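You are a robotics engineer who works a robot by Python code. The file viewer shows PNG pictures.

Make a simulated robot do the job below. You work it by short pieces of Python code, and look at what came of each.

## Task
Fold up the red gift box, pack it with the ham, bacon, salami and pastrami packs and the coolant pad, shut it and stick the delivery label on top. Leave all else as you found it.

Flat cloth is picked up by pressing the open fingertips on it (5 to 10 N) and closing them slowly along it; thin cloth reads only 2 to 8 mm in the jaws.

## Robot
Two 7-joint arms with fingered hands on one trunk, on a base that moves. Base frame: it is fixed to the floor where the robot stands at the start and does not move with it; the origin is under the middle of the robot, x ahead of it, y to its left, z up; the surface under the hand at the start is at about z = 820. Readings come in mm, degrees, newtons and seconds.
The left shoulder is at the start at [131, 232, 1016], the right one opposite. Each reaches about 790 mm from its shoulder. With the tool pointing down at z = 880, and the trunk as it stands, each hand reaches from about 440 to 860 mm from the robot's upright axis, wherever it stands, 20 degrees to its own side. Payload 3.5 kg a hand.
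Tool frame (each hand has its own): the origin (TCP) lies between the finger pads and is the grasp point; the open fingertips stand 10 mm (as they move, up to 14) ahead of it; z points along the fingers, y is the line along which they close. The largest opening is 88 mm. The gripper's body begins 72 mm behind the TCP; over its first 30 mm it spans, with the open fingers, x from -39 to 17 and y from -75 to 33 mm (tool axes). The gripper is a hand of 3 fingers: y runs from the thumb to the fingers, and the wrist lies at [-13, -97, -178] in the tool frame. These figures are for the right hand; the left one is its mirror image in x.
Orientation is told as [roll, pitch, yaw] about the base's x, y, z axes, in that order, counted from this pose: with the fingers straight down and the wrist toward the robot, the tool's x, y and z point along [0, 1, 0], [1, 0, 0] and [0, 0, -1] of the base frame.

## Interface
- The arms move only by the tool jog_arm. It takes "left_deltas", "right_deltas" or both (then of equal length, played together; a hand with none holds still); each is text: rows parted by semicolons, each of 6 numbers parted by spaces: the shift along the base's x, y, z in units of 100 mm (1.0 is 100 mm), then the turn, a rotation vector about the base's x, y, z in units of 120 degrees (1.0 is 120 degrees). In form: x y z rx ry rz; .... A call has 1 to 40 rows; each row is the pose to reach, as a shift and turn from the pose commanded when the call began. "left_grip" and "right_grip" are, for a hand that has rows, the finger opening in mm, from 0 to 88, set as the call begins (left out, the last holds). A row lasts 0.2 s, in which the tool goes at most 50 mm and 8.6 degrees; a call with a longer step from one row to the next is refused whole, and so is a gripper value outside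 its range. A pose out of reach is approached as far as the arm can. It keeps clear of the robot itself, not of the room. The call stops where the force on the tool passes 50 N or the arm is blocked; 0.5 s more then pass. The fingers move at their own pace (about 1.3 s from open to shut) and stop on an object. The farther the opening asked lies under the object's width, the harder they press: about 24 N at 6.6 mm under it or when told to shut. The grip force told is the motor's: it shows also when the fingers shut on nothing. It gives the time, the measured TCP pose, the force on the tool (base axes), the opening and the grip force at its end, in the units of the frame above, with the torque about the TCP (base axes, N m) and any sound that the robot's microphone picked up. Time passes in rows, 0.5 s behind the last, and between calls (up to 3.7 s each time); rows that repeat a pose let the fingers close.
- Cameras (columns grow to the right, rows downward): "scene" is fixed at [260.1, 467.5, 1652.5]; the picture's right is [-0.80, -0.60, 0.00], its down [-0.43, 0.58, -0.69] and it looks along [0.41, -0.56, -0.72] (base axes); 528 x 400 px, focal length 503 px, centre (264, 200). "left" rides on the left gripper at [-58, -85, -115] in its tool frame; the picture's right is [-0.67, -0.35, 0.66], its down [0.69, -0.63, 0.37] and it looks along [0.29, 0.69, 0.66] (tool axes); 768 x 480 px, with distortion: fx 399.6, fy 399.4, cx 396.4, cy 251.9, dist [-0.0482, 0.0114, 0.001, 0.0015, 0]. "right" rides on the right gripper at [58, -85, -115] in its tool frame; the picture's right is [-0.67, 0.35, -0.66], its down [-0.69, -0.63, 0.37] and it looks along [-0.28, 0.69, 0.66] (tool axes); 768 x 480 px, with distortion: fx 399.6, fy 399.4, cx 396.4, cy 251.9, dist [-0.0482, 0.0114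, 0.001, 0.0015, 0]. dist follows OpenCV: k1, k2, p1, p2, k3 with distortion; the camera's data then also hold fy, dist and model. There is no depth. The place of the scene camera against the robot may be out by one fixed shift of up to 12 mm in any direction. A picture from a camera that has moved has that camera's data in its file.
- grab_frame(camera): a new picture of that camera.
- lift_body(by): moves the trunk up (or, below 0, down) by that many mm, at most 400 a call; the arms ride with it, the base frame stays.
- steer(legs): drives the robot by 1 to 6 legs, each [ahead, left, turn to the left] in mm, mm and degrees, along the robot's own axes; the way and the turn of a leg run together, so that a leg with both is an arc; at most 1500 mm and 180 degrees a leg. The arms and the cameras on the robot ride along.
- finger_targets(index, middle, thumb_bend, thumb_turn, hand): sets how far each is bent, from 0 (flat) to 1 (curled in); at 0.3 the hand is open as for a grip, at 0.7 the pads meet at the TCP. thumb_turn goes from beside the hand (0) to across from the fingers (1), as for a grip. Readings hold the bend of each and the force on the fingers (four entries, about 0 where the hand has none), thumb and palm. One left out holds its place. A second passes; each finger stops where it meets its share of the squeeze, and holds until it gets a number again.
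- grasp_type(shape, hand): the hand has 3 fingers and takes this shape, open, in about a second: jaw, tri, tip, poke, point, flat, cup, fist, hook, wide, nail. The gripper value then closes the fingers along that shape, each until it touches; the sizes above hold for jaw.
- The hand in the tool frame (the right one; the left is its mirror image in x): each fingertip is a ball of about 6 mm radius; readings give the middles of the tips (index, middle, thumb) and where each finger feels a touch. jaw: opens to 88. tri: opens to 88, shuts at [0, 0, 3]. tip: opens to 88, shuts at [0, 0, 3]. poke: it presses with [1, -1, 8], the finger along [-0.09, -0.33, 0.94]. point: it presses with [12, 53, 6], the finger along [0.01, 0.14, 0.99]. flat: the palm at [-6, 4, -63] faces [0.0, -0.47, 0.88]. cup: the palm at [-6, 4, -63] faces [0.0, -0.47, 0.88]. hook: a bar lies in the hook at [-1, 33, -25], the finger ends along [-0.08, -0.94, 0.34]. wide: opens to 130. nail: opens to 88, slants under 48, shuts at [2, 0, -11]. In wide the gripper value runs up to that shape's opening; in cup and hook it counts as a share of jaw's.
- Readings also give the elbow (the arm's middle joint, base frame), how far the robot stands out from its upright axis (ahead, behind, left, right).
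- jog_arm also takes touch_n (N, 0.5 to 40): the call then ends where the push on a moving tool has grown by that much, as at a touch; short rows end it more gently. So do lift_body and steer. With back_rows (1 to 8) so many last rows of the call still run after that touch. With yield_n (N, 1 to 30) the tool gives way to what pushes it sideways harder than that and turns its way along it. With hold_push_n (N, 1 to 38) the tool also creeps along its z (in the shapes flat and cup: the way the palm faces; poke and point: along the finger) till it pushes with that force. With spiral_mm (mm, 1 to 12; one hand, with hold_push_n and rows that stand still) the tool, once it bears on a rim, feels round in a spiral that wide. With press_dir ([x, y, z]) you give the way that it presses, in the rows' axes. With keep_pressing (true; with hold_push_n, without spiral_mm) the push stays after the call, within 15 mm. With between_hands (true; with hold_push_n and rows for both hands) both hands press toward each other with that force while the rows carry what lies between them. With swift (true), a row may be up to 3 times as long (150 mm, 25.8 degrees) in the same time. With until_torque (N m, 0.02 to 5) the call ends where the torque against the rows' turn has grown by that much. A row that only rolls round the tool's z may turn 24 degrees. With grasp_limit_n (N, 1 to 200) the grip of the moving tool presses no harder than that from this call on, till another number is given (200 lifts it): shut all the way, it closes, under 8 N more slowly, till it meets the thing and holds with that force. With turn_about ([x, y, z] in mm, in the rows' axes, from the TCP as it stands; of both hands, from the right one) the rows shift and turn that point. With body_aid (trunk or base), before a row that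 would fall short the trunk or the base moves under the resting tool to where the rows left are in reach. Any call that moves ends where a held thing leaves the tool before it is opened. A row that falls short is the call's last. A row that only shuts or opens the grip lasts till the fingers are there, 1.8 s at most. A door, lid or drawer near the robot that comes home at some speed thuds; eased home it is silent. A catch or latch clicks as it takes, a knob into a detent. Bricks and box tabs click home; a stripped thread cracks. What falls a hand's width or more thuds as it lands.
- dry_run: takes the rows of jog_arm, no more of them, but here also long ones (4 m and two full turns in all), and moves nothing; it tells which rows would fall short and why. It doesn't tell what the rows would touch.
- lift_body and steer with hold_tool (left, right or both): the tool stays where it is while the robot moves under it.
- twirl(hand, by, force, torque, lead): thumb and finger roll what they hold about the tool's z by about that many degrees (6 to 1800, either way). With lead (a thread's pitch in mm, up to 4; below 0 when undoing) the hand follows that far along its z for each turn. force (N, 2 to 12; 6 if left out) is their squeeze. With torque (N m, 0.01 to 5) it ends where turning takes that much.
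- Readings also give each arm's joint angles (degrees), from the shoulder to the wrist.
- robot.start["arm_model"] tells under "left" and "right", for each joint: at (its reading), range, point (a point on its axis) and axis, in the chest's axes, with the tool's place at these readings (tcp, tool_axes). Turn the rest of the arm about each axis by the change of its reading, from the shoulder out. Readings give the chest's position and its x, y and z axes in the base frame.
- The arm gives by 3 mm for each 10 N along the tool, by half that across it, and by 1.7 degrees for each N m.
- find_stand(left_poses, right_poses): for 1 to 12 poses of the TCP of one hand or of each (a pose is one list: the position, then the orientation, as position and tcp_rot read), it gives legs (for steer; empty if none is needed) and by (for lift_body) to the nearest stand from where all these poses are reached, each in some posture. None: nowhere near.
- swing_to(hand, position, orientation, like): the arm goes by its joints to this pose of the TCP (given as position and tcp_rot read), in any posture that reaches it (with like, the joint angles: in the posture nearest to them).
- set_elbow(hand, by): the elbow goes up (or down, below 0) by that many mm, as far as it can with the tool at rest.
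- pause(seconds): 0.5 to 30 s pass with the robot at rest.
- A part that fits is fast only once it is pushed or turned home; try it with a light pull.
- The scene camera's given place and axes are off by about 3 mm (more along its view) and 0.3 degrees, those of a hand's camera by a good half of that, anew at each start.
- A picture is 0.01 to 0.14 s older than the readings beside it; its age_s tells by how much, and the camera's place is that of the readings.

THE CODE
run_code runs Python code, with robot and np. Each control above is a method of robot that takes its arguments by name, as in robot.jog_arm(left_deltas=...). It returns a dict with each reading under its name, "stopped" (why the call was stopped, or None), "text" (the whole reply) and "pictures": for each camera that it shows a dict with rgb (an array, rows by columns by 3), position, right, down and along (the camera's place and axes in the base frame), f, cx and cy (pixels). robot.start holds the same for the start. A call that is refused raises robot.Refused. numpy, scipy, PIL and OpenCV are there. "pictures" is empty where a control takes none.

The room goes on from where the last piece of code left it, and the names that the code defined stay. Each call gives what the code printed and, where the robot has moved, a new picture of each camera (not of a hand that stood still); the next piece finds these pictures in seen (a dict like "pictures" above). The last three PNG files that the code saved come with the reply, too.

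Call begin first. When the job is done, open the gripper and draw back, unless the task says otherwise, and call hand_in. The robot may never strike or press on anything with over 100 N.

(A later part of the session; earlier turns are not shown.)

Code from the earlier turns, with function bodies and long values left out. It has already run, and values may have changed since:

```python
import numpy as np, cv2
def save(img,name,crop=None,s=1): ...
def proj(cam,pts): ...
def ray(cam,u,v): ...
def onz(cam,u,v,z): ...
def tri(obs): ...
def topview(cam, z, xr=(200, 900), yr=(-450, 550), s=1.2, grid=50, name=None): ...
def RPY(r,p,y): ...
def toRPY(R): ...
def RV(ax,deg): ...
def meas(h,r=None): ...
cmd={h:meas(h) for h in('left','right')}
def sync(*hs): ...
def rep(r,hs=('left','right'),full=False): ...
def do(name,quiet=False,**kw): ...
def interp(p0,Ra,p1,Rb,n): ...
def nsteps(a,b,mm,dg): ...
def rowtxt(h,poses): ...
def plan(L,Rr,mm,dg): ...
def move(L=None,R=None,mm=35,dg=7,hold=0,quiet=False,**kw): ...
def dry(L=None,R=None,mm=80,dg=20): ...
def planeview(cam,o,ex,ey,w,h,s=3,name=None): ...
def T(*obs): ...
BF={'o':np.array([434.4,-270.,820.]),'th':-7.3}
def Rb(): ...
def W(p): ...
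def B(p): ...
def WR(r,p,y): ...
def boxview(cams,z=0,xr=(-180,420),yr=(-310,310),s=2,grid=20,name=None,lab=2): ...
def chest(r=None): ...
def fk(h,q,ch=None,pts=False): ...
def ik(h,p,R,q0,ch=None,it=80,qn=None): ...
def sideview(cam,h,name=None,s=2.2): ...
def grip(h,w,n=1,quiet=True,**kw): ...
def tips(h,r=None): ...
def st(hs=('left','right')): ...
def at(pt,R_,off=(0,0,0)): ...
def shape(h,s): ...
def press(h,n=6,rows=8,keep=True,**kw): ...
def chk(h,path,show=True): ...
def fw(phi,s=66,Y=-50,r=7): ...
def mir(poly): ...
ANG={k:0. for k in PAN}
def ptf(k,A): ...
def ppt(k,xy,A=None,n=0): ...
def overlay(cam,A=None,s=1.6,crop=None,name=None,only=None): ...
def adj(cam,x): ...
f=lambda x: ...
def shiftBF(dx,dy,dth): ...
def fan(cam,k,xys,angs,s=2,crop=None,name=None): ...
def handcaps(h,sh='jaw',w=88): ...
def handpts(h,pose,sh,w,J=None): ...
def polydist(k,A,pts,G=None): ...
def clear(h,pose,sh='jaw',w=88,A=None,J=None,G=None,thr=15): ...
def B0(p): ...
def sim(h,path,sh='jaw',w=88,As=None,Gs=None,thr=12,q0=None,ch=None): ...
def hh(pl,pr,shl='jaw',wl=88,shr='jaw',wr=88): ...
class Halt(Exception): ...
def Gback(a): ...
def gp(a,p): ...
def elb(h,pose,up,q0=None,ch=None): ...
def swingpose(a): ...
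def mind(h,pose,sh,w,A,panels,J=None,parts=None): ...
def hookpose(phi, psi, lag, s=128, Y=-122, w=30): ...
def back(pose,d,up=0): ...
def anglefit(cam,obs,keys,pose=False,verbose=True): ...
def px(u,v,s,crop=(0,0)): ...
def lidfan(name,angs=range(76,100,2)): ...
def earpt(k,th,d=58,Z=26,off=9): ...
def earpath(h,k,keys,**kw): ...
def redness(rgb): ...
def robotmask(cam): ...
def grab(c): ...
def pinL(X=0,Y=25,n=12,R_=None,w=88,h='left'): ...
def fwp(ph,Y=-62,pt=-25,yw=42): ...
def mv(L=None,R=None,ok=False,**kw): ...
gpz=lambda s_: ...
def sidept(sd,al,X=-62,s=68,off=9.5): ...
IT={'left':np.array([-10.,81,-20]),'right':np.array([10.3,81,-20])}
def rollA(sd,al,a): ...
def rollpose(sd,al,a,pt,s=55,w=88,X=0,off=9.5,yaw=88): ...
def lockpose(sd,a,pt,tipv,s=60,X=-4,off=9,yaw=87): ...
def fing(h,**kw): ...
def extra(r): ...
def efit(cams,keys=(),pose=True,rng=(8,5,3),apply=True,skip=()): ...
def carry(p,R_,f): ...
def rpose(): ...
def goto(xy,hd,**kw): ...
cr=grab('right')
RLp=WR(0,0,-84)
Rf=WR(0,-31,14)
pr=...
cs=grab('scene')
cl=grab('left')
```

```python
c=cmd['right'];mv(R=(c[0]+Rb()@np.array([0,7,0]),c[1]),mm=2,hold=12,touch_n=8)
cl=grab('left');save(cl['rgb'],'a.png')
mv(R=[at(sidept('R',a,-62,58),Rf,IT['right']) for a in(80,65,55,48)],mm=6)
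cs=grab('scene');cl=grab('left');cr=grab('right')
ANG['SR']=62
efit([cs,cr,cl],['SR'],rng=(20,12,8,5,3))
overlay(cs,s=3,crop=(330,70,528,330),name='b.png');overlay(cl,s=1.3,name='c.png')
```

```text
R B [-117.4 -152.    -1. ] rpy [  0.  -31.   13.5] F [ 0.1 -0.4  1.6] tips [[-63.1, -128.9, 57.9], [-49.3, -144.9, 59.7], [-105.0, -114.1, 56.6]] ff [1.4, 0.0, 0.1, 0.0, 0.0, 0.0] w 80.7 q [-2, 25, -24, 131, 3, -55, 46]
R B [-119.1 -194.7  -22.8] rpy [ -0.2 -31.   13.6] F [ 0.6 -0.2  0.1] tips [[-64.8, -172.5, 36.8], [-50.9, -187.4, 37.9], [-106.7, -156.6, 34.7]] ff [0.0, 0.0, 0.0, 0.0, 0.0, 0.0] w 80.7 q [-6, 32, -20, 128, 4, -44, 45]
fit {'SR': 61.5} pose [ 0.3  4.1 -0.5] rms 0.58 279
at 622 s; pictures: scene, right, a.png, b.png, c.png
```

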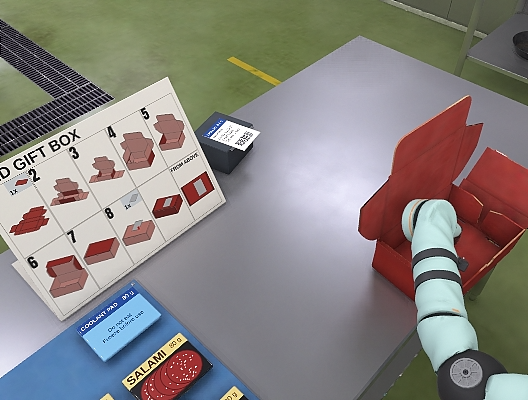

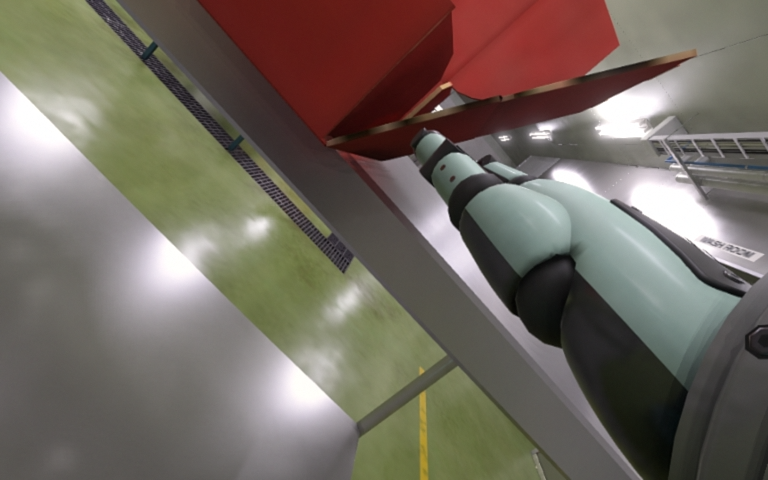

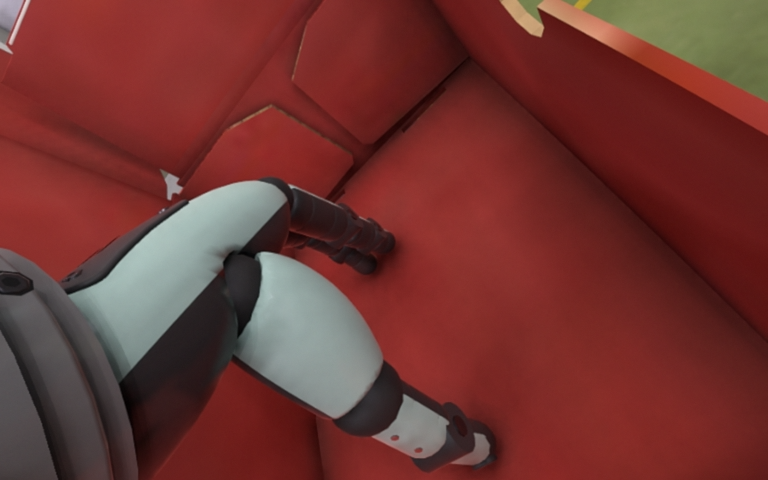

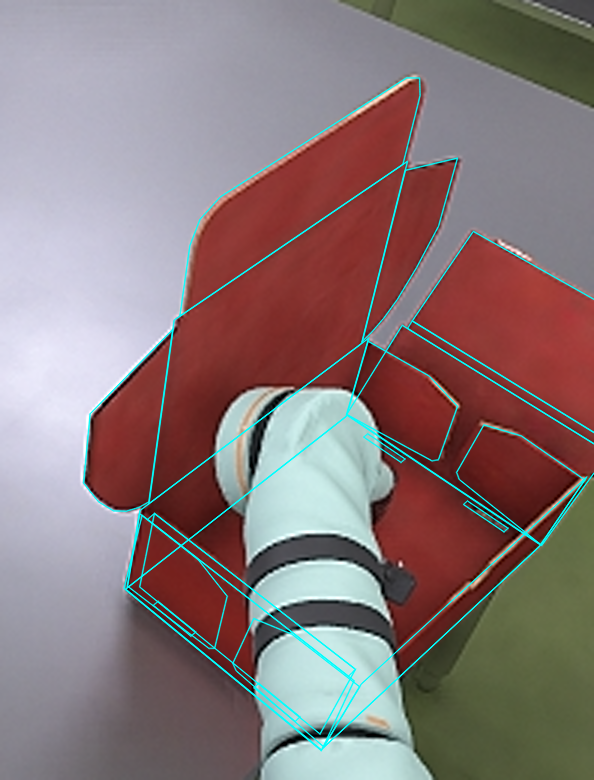

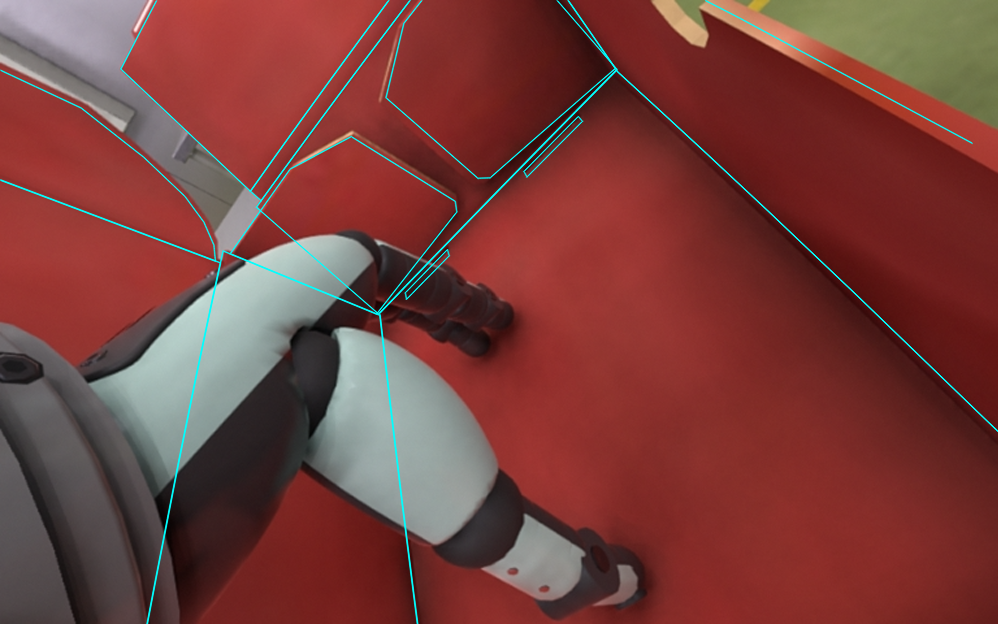

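```python
print(BF, B0(W([0,0,0])))
p0=at((-125,-250,-15),WR(0,-31,14))
pj=[at((-100,-272,8),WR(0,-18,22)),at((-70,-300,45),WR(0,0,40)),at((-20,-305,90),WR(0,0,75)),at((-5,-300,80),WR(0,-25,84))]
sim('right',[p0],sh='flat')
seq=[(48,0,-30),(63,2,-28),(75,14,-22),(88,26,-15),(90,50,-10),(90,75,-5),(90,100,0),(90,120,0),(90,135,0)]
rp=[rollpose('R',al,a,pt,yaw=86) for al,a,pt in seq]
fin=at((-2,-121,32),WR(0,3,87))
sim('right',[p0]+pj+rp+[fin],As=[ANG]*6+[rollA('R',al,a) for al,a,pt in seq[1:]]+[rollA('R',90,170)])
dry(R=[p0]+pj+rp+[fin])
RLp=WR(0,0,-84)
pl=at((5,42,11),RLp)
sim('left',[pl],w=70)
for q_ in rp[3:]+[fin]: print(hh(pl,q_,wl=70))
```

```text
{'o': array([ 348.2, -245.8,  820. ]), 'th': np.float64(-13.471601937199146)} [-88.6  13.1   0. ]
[-125. -250.  -15.] [-10  41 -15 128   9 -38  46]  
[-125. -250.  -15.] [-10  41 -15 128   9 -38  46]  
[-100. -272.    8.] [  5  63 -19 126  39 -46  46]  
[ -70. -300.   45.] [ 36  81 -39 113  92 -51  14]  
[ -20. -305.   90.] [ 52  70 -39  87 132 -81 -32]  
[  -5. -300.   80.] [ 47  60 -31  66 157 -93 -57]  
[  -3. -270.   77.] [ 47  56 -30  65 159 -93 -59]  
[  -3. -241.  103.] [ 49  58 -32  73 155 -87 -54]  index-IR:0 middle-IR:1
[  -3. -204.  123.] [ 54  58 -36  80 147 -81 -45]  index-IR:0 middle-IR:1
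[  -3. -161.  131.] [ 62  57 -42  84 138 -77 -36]  index-IR:0 middle-IR:1
[  -3. -135.  123.] [ 66  54 -47  85 132 -76 -30]  index-IR:0 middle-IR:1
[  -3. -120.  108.] [ 69  52 -51  85 127 -76 -26]  index-IR:1 middle-IR:1
[  -3. -114.   87.] [ 70  49 -55  84 123 -77 -23]  index-IR:1 middle-IR:1
[  -3. -116.   67.] [ 68  48 -55  83 121 -76 -25]  middle-IR:0 index-IR:1
[  -3. -123.   54.] [ 67  48 -55  82 121 -75 -27]  middle-IR:0 index-IR:1
[  -2. -121.   32.] [ 67  46 -57  79 118 -75 -27]  thumb-SR:8 thumb-TR:8
every row is in reach
right fingertips at the last pose, as now bent (base frame): [[334.0, -281.0, 870.0], [354.0, -278.0, 865.0], [301.0, -306.0, 890.0]]
[ 5. 42. 11.] [ 66  32 -52  70 110 -76 -26]  index-floor:0 middle-floor:0 thumb-floor:1 index-table:2 middle-table:2 thumb-table:3
(124, 'palm', 'index')
(95, 'palm', 'index')
(72, 'palm', 'index')
(61, 'index', 'index')
(56, 'index', 'index')
(59, 'index', 'index')
(55, 'index', 'index')
at 624 s; pictures: scene
```

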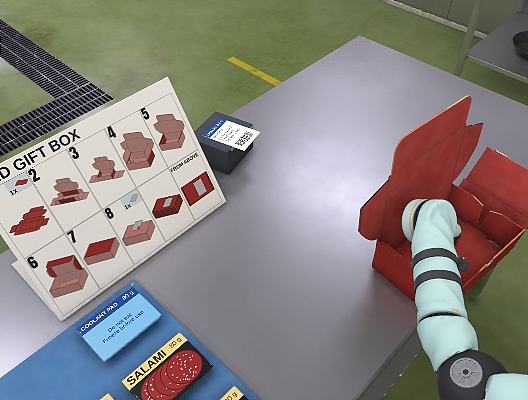

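```python
mv(R=p0,mm=20)
shape('right','jaw')
mv(R=pj,right_grip=88,mm=30)
c=meas('left');sync('left')
mv(L=(c[0]+[0,0,14],RLp),mm=8)
mv(L=at((5,42,26),RLp),left_grip=70,mm=15)
pinL(5,42,14,RLp,w=70,h='left')
cs=grab('scene');cl=grab('left');cr=grab('right')
efit([cs,cr,cl],['SR'],rng=(8,5,3))
overlay(cr,s=1.3,name='c.png')
```

```text
R B [-125.2 -250.2  -15. ] rpy [ -0.1 -31.   14.1] F [-0.1 -0.3  0.6] tips [[-71.1, -227.6, 44.6], [-57.2, -242.4, 45.7], [-113.2, -212.1, 42.6]] ff [0.0, 0.0, 0.1, 0.1, 0.0, 0.0] w 80.7 q [-10, 41, -15, 129, 8, -38, 47]
R B [  -2.8 -298.2   80.9] rpy [  0.2 -25.4  84.2] F [-0.5 -0.1 -0.5] tips [[-3.3, -253.5, 99.0], [11.5, -251.5, 99.7], [-8.1, -342.7, 58.5]] ff [0.0, 0.1, 0.0, 0.0, 0.1, 0.0] w 80.8 q [46, 59, -27, 67, 155, -94, -55]
L B [ 5.1  0.3 19.4] rpy [  0.    1.2 -84.1] F [ 0.3 -0.2 -0.3] tips [[6.0, -50.1, 16.4], [18.1, -47.4, 14.2], [-0.3, 49.3, 20.0]] ff [0.1, 0.0, 0.0, 0.0, 0.0, 0.1] w 83.4 q [69, 28, -54, 71, 107, -75, -20]
L B [ 3.9 42.7 23.9] rpy [ -0.3   0.5 -84.1] F [0.4 0.3 0.3] tips [[2.3, 2.5, 19.7], [17.6, 3.3, 20.8], [-0.0, 84.3, 22.0]] ff [0.1, 0.0, 0.0, 0.1, 0.1, 0.0] w 67.7 q [66, 34, -52, 74, 110, -77, -23]
L B [ 4.  42.4 24. ] rpy [ -0.4   0.5 -84.1] F [-0.   0.2 -1. ] tips [[3.9, 1.9, 20.2], [17.6, 2.9, 20.9], [-0.4, 84.3, 21.1]] ff [0.1, 0.0, 0.1, 0.0, 0.0, 0.0] w 71.2 q [66, 34, -52, 74, 110, -77, -23]
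["stopped in row 5 (left hand): the force on the tool changed by as much as was asked; the commanded pose now lies on the row's line, as far along as the tool got"]
L B [ 5.  42.1 13.1] rpy [ -0.4   0.4 -84.1] F [0.4 0.7 0. ] tips [[5.0, 1.6, 9.3], [18.7, 2.6, 10.0], [0.7, 84.0, 10.1]] ff [0.0, 0.3, 0.0, 0.0, 0.1, 0.1] w 70.9 q [66, 33, -52, 73, 110, -76, -24]
L B [ 5.5 40.6 11.5] rpy [  0.2  -0.8 -83.9] F [ 0.3  1.6 15.1] tips [[5.6, 0.0, 8.5], [18.2, 2.4, 9.2], [1.1, 82.4, 7.6]] ff [0.0, 14.7, 0.1, 0.0, 0.5, 0.0] w 70.8 q [65, 33, -51, 73, 110, -75, -26]
fit {'SR': 61.3} pose [ 0.  -0.7  0.1] rms 0.59 310
at 638 s; pictures: scene, right, left, c.png
```

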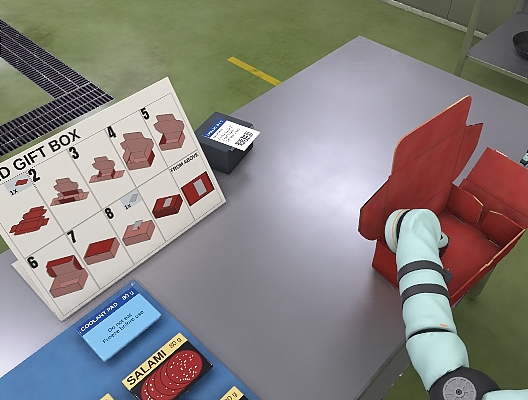

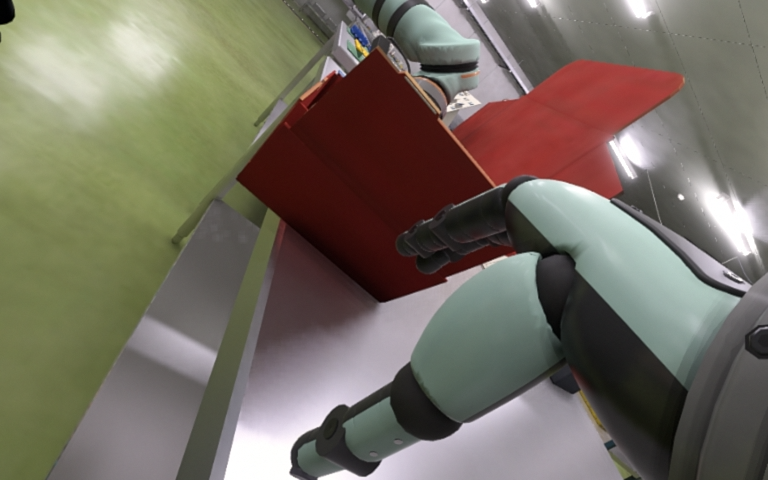

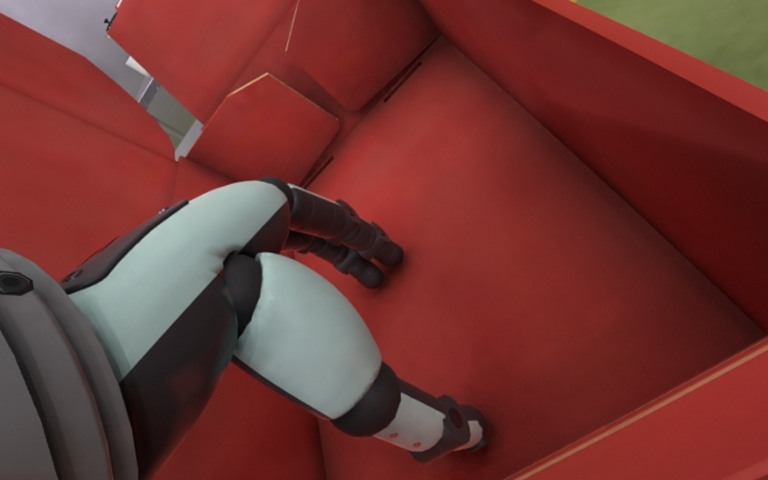

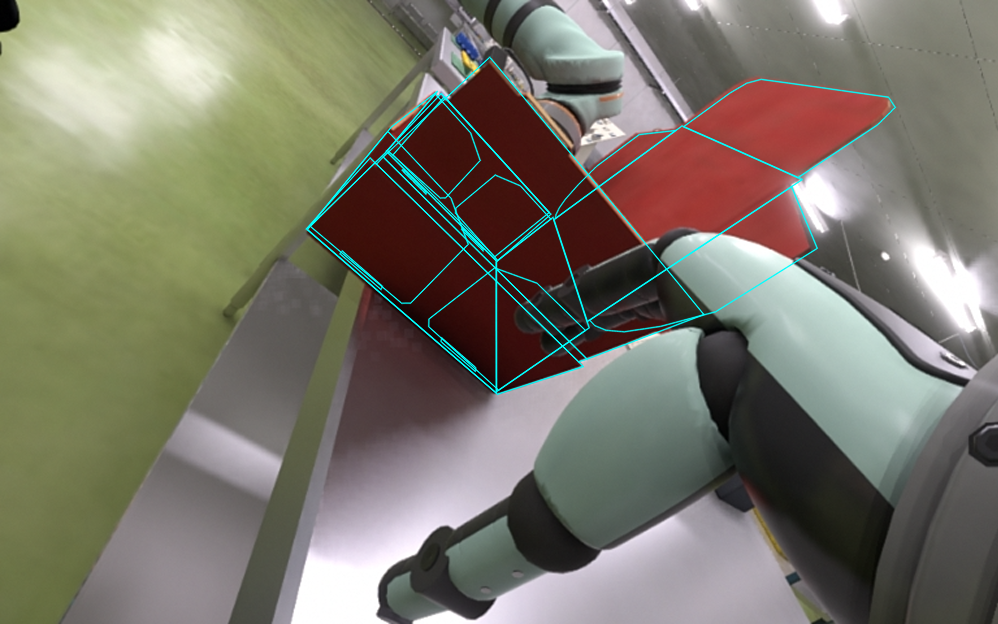

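```python
rp=[rollpose('R',al,a,pt,yaw=86) for al,a,pt in seq]
mv(R=rp[0],mm=12,right_grip=88)
mv(R=rp[1:5],mm=6,dg=3,touch_n=10)
cl=grab('left');save(cl['rgb'],'a.png')
mv(R=rp[5:7],mm=5,dg=3,touch_n=10)
cs=grab('scene');overlay(cs,rollA('R',90,100),s=3,crop=(330,70,528,330),name='b.png')
```

```text
R B [  -4.2 -270.9   75.9] rpy [  0.2 -29.7  85.8] F [-0.6  0.3 -0.2] tips [[-6.1, -227.7, 97.3], [8.6, -225.4, 98.2], [-8.0, -313.8, 50.2]] ff [0.0, 0.0, 0.0, 0.0, 0.1, 0.0] w 80.8 q [44, 53, -21, 67, 153, -98, -53]
R B [  -5.3 -139.2  122.2] rpy [-0.1 -9.9 86. ] F [-0.3 -1.   1.3] tips [[-6.9, -89.5, 128.8], [7.8, -91.0, 127.9], [-8.8, -188.2, 112.6]] ff [0.9, 1.2, 0.0, 0.0, 0.1, 0.1] w 79.2 q [59, 49, -34, 87, 126, -86, -23]
R B [  -5.5 -113.9   87.5] rpy [ 0.1  0.1 85.8] F [-0.9 -0.5  0.7] tips [[-6.5, -65.3, 85.7], [6.7, -64.8, 84.6], [-9.3, -163.7, 86.6]] ff [0.0, 1.9, 0.1, 0.0, 0.0, 0.0] w 81.8 q [64, 45, -42, 86, 118, -87, -16]
at 651 s; pictures: scene, right, a.png, b.png
```

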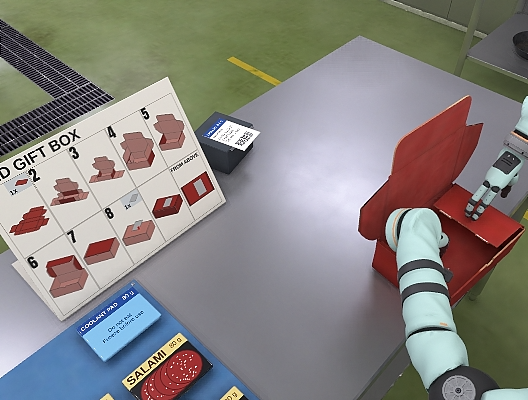

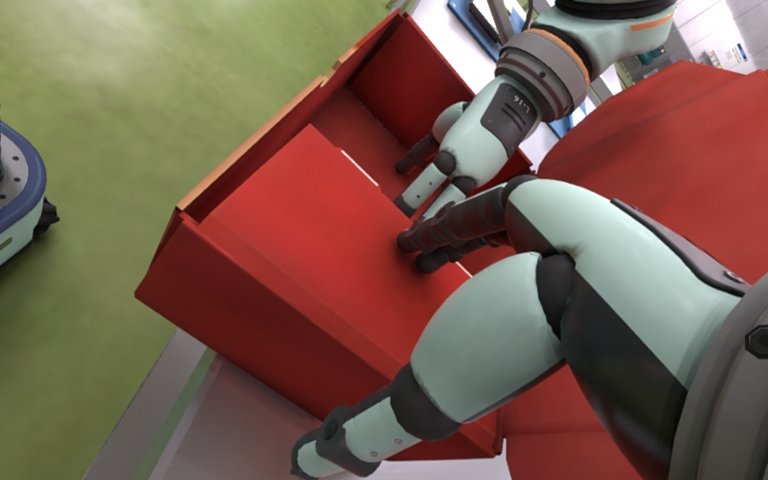

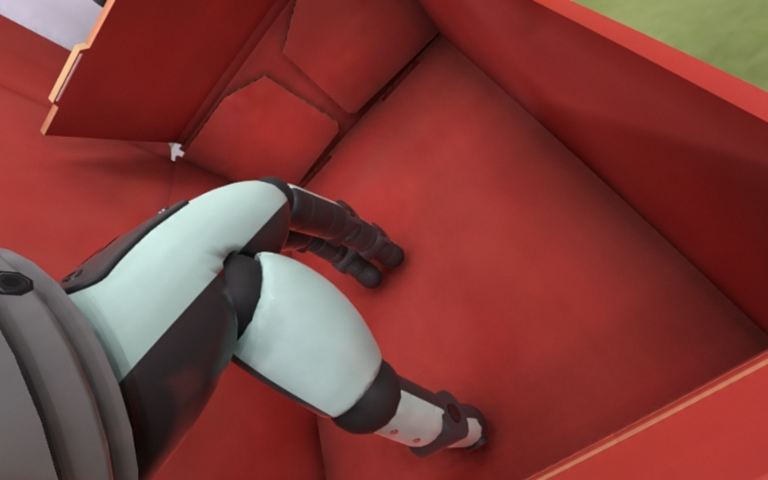

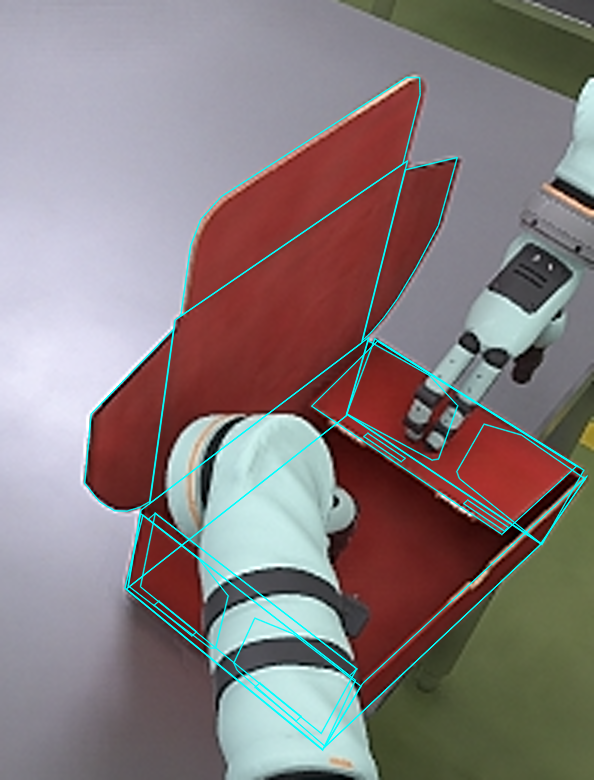

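```python
mv(R=rp[7:],mm=4,dg=3,touch_n=10)
mv(R=at((-2,-121,32),WR(0,3,87)),mm=4,dg=2,touch_n=10)
cl=grab('left');save(cl['rgb'],'a.png')
```

```text
R B [  -3.9 -122.9   53.9] rpy [ 0.   0.  85.8] F [-0.5  0.7  2.7] tips [[-5.5, -72.0, 51.6], [8.4, -73.8, 51.1], [-7.7, -172.7, 52.9]] ff [0.2, 2.2, 0.0, 0.0, 0.1, 0.0] w 81.7 q [60, 44, -42, 84, 115, -85, -21]
R B [  -2.9 -121.7   30.3] rpy [ 0.   2.9 87.1] F [ 0.  -0.1  3. ] tips [[-6.4, -73.8, 24.7], [9.4, -72.1, 25.0], [-5.5, -171.6, 31.8]] ff [0.7, 1.1, 0.1, 0.0, 0.0, 0.0] w 80.5 q [60, 42, -44, 81, 113, -86, -23]
at 657 s; pictures: scene, right, a.png
```

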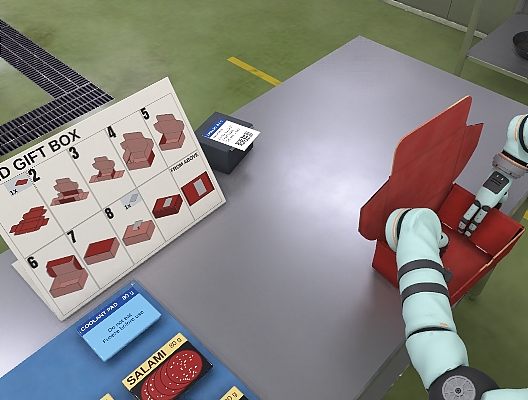

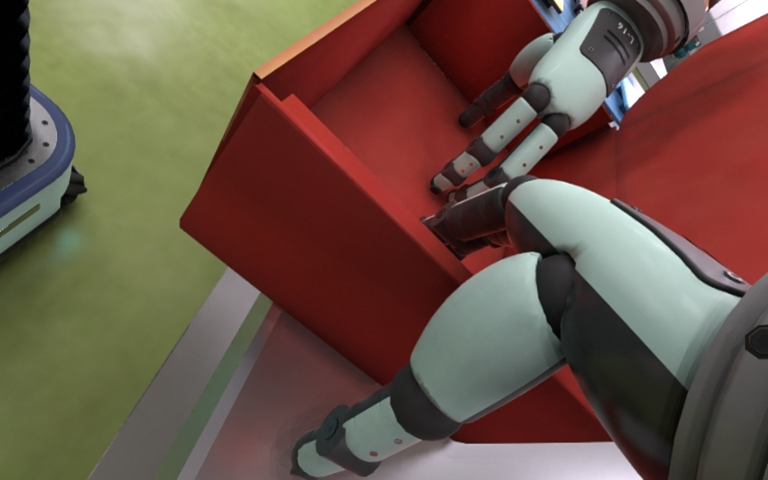

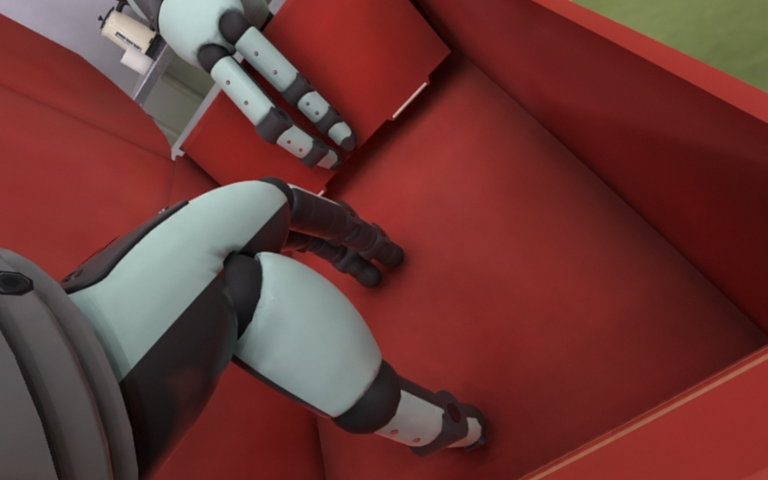

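```python
fing('right',thumb_bend=0.68)
fing('right',index=.72,middle=.72)
r=grip('right',0,n=4,grasp_limit_n=200);st(['right']);print(extra(r))
r=grip('right',0,n=12);st(['right']);print(extra(r))
cl=grab('left');save(cl['rgb'],'a.png',crop=(150,0,520,260),s=2.5)
```

```text
R B [  -3.1 -121.5   30. ] rpy [-0.1  3.1 87. ] F [-0.  -0.7  1. ] tips [[-5.4, -69.2, 25.5], [8.3, -72.7, 23.6], [-8.5, -131.3, 27.5]] ff [0.0, 1.4, 0.0, 0.1, 2.6, 0.1] w 46.3 q [60, 42, -44, 81, 113, -86, -22]
[0.28, 0.3, 0.68, 0.98] 2.1 []
R B [  -3.2 -121.7   30.4] rpy [-0.2  3.  86.9] F [-1.6 -0.8 -0.1] tips [[-10.3, -95.0, 22.9], [7.2, -88.1, 24.4], [-4.5, -130.3, 30.1]] ff [9.3, 0.0, 0.1, 0.1, 11.6, 0.1] w 21.7 q [60, 42, -44, 81, 112, -86, -22]
[0.47, 0.43, 0.66, 1.0] 10.6 []
R B [  -2.8 -123.8   30.3] rpy [ 0.   3.  87.2] F [-0.4 -4.2 -0.8] tips [[-6.1, -96.0, 24.6], [7.1, -96.6, 25.7], [-4.3, -129.9, 30.8]] ff [4.8, 5.8, 0.1, 0.0, 16.7, 0.1] w 36.0 q [60, 42, -44, 81, 113, -86, -23]
[]
R B [  -2.  -124.8   29.9] rpy [ 0.   3.1 87.1] F [ 0.1 -7.5  0.4] tips [[-5.9, -98.3, 24.3], [8.2, -98.2, 25.9], [-3.0, -130.5, 29.5]] ff [4.1, 5.6, 0.0, 0.0, 17.9, 0.0] w 26.2 q [60, 42, -44, 81, 113, -86, -23]
[]
at 666 s; pictures: scene, right, a.png
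```

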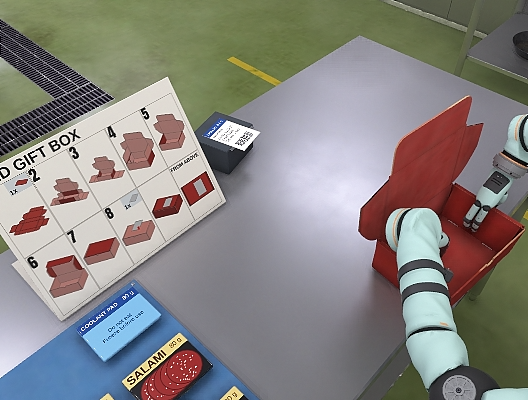

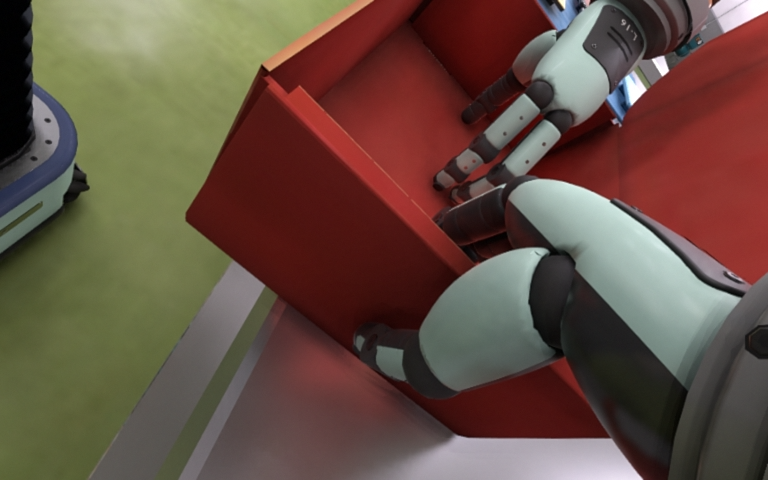

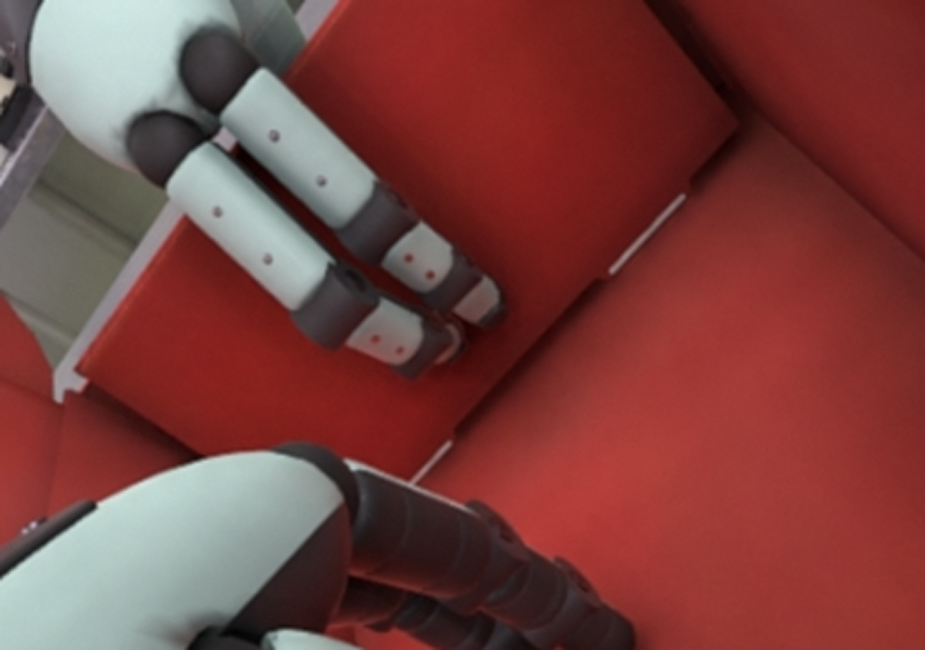

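```python
print(B(cmd['right'][0]))
mv(R=at((-2,-126,31),WR(0,4,87)),mm=1.5,dg=1,hold=6,right_grip=0)
r=grip('right',0,n=10);st(['right']);print(extra(r),r['right_grip_force'])
cl=grab('left');save(cl['rgb'],'a.png',crop=(150,0,520,260),s=2.5)
```

```text
[  -2. -121.   32.]
R B [  -2.9 -130.2   30. ] rpy [-0.1  4.2 86.9] F [ 2.2 -4.8  0.5] tips [[-5.5, -107.9, 25.3], [7.0, -108.0, 26.0], [-2.2, -130.9, 29.6]] ff [4.3, 6.9, 0.0, 0.0, 17.2, 0.0] w 20.2 q [60, 43, -44, 81, 112, -86, -22]
R B [  -3.4 -130.2   29.9] rpy [-0.1  4.2 86.9] F [ 0.1 -7.8 -1. ] tips [[-7.6, -111.2, 25.1], [6.5, -112.0, 26.9], [-4.8, -128.3, 29.3]] ff [4.7, 7.7, 0.0, 0.0, 19.2, 0.0] w 13.9 q [60, 43, -44, 81, 112, -86, -22]
[] 23.6
at 671 s; pictures: scene, right, a.png
```

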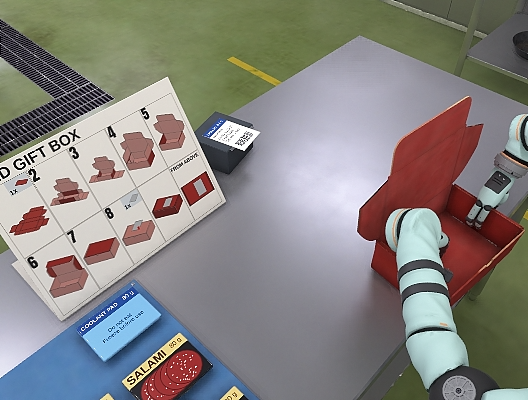

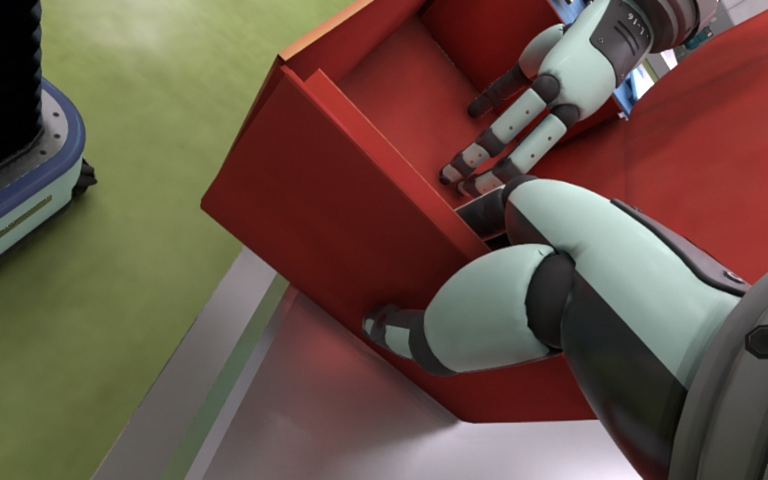

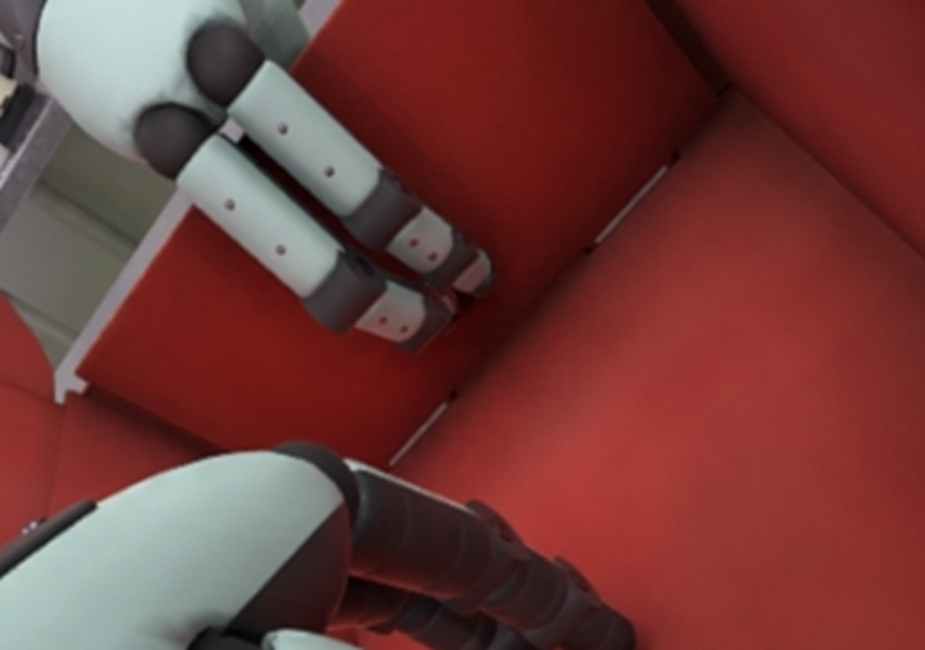

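```python
print(B(cmd['right'][0]))
mv(R=at((-2,-129,31),WR(0,5,87)),mm=1,dg=1,hold=8,right_grip=0)
r=grip('right',0,n=8);st(['right']);print(extra(r),r['right_grip_force'])
cl=grab('left');save(cl['rgb'],'a.png',crop=(150,0,520,260),s=2.5)
```

```text
[  -2. -126.   31.]
R B [  -3.7 -130.1   30.6] rpy [ 0.   5.4 86.8] F [-1.2 -2.9  2. ] tips [[-7.8, -111.1, 25.4], [7.0, -110.7, 26.9], [-3.3, -127.2, 30.2]] ff [5.3, 11.2, 0.1, 0.0, 19.1, 0.0] w 12.2 q [61, 43, -45, 81, 112, -87, -21]
R B [  -3.5 -130.2   30.6] rpy [ 0.   5.4 86.8] F [-1.7 -2.6  0.9] tips [[-7.7, -111.2, 25.4], [6.4, -111.3, 26.8], [-3.6, -127.2, 30.3]] ff [5.4, 11.6, 0.0, 0.1, 19.5, 0.0] w 12.2 q [61, 43, -45, 81, 112, -87, -21]
[] 24.0
at 675 s; pictures: scene, a.png
```

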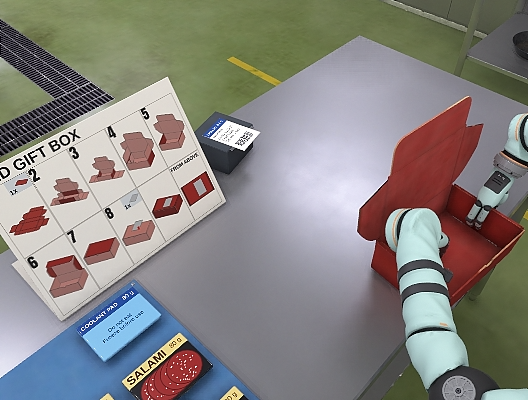

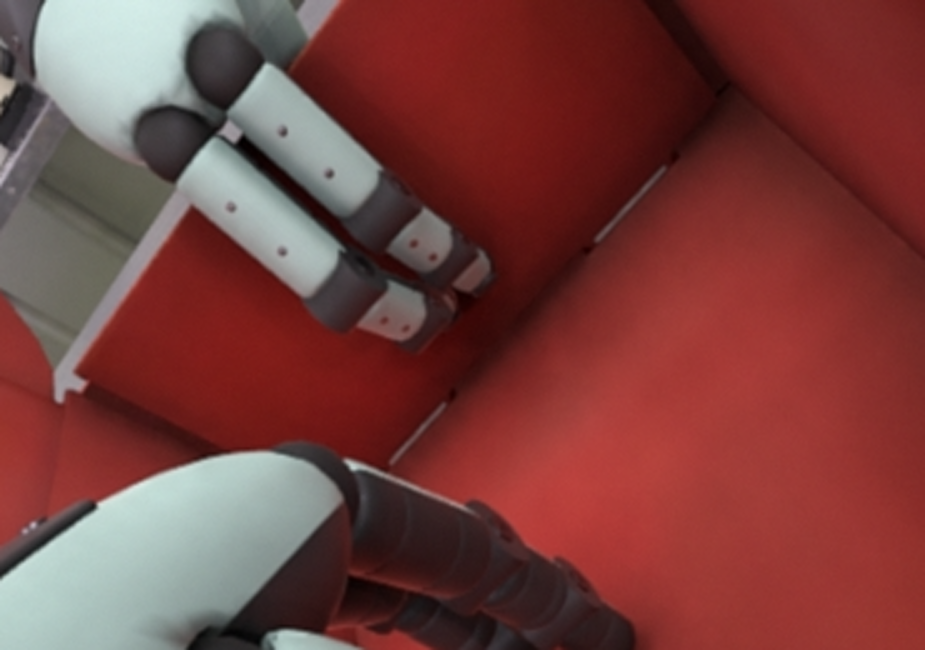

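```python
r=mv(R=at((-2,-130,30),WR(0,9,87)),mm=1,dg=.8,hold=8,right_grip=0)
print(r['text'])
cl=grab('left');save(cl['rgb'],'a.png',crop=(150,0,520,260),s=2.5)
```

```text
R B [  -3.9 -130.4   30.9] rpy [-0.2  8.9 87.3] F [-1.2 -0.8  2. ] tips [[-7.5, -111.2, 24.9], [5.9, -111.7, 25.9], [-5.2, -127.4, 29.3]] ff [5.2, 13.7, 0.1, 0.0, 19.7, 0.0] w 11.7 q [63, 42, -47, 81, 111, -89, -19]
t: 677.3
left_position: [362.0, -205.9, 832.2]
left_tcp_rot: [0.0, -0.4, -97.5]
left_contact_force: [1.5, 0.7, 13.1]
left_mean force: [0.8, 0.76, 13.53]
left_still pressing with: 14
left_wrist_torque: [-0.3, -0.07, 0.01]
left_width: 68.1
left_grip_force: 0.5
left_shape: jaw
left_bend: [0.38, 0.4, 0.39, 0.98]
left_finger forces: [0.0, 10.3, 0.0, 0.0, 3.3, 0.0]
left_fingertips: [[-4.2, 41.2, 4.2], [8.7, 38.9, 2.8], [0.4, -41.3, 1.8]]
left_touch: [-, [7.7, 40.1, 8.8], [-3.3, -46.2, 9.3]]
left_joint angles: [65.2, 33.0, -51.0, 72.6, 109.5, -75.5, -25.2]
left_elbow: [208.8, 116.4, 1014.6]
right_position: [314.2, -372.5, 850.9]
right_tcp_rot: [-0.2, 8.9, 74.0]
right_contact_force: [-1.4, -0.5, 2.0]
right_mean force: [-0.35, 0.02, 2.61]
right_wrist_torque: [0.14, -0.01, 0.11]
right_width: 11.7
right_grip_force: 23.8
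right_shape: jaw
right_bend: [0.57, 0.58, 0.7, 1.0]
right_finger forces: [5.2, 13.7, 0.1, 0.0, 19.7, 0.0]
right_fingertips: [[4.5, 19.8, 3.0], [-8.9, 19.7, 2.0], [1.5, 3.2, 1.1]]
right_touch: [[4.6, 17.4, 3.5], [-9.9, 16.8, 3.2], [2.1, 7.8, 0.3]]
right_joint angles: [62.8, 42.3, -47.1, 81.2, 111.3, -89.0, -18.6]
right_elbow: [50.0, -566.0, 1027.8]
right joints allow a turn about the tool's z of: [130.0, -80.0]
trunk travel left (down, up): [-216.0, 238.0]
robot x, y, heading: [-186.5, -133.0, -12.0]
stands out: [614.0, 264.0, 402.0, 450.0]
chest position: [-170.5, -137.1, 1138.8]
chest axes: [[0.9663, -0.2068, -0.153], [0.2093, 0.9779, 0.0002], [0.1496, -0.0322, 0.9882]]
at 677 s; pictures: scene, right, a.png
```

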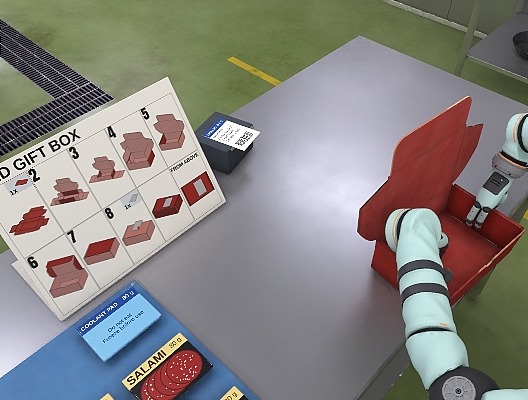

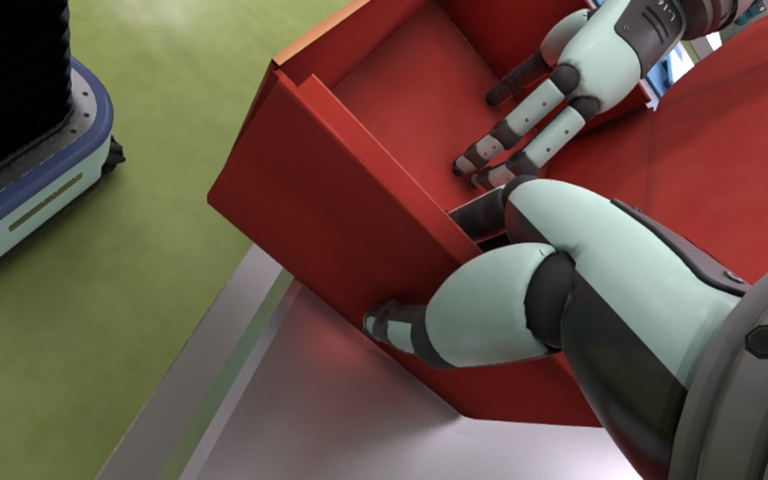

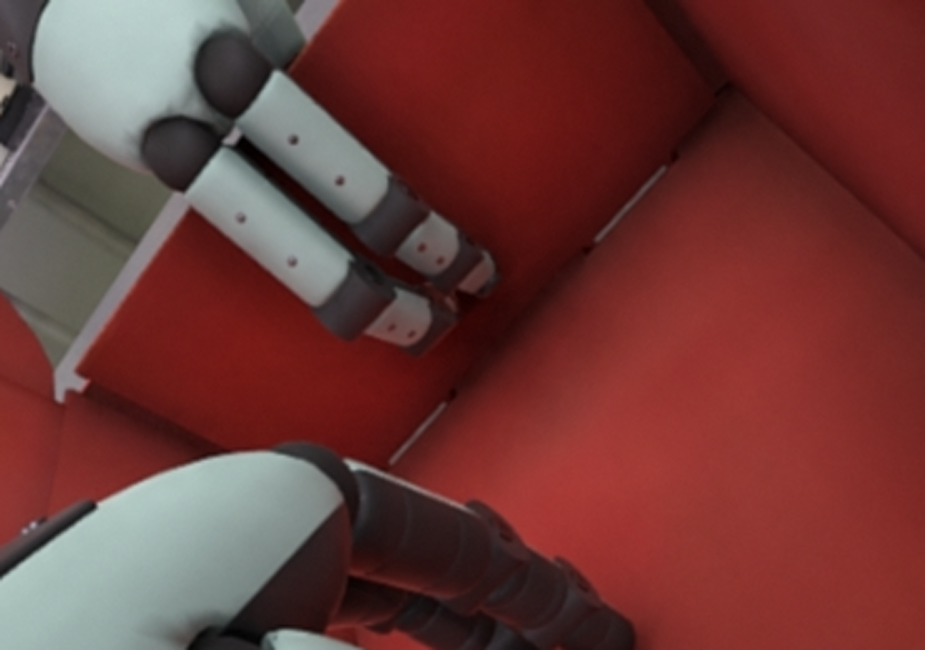

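```python
save(cl['rgb'],'a.png',crop=(290,20,460,200),s=5)
r=grip('right',25,n=3);st(['right']);print(extra(r))
r=robot.grab_frame(camera='left');print(r['text'][:300])
cl=grab('left');save(cl['rgb'],'b.png',crop=(290,20,460,200),s=5)
```

```text
R B [  -3.4 -128.5   29.6] rpy [-0.1  9.  87.2] F [0.3 4.4 0. ] tips [[-7.4, -109.2, 22.6], [6.8, -108.6, 22.3], [-4.1, -147.4, 31.0]] ff [1.8, 1.6, 0.1, 0.0, 0.0, 0.1] w 26.6 q [63, 42, -47, 81, 111, -89, -18]
['heard: click, click']
taken
at 679 s; pictures: scene, right, a.png, b.png
```

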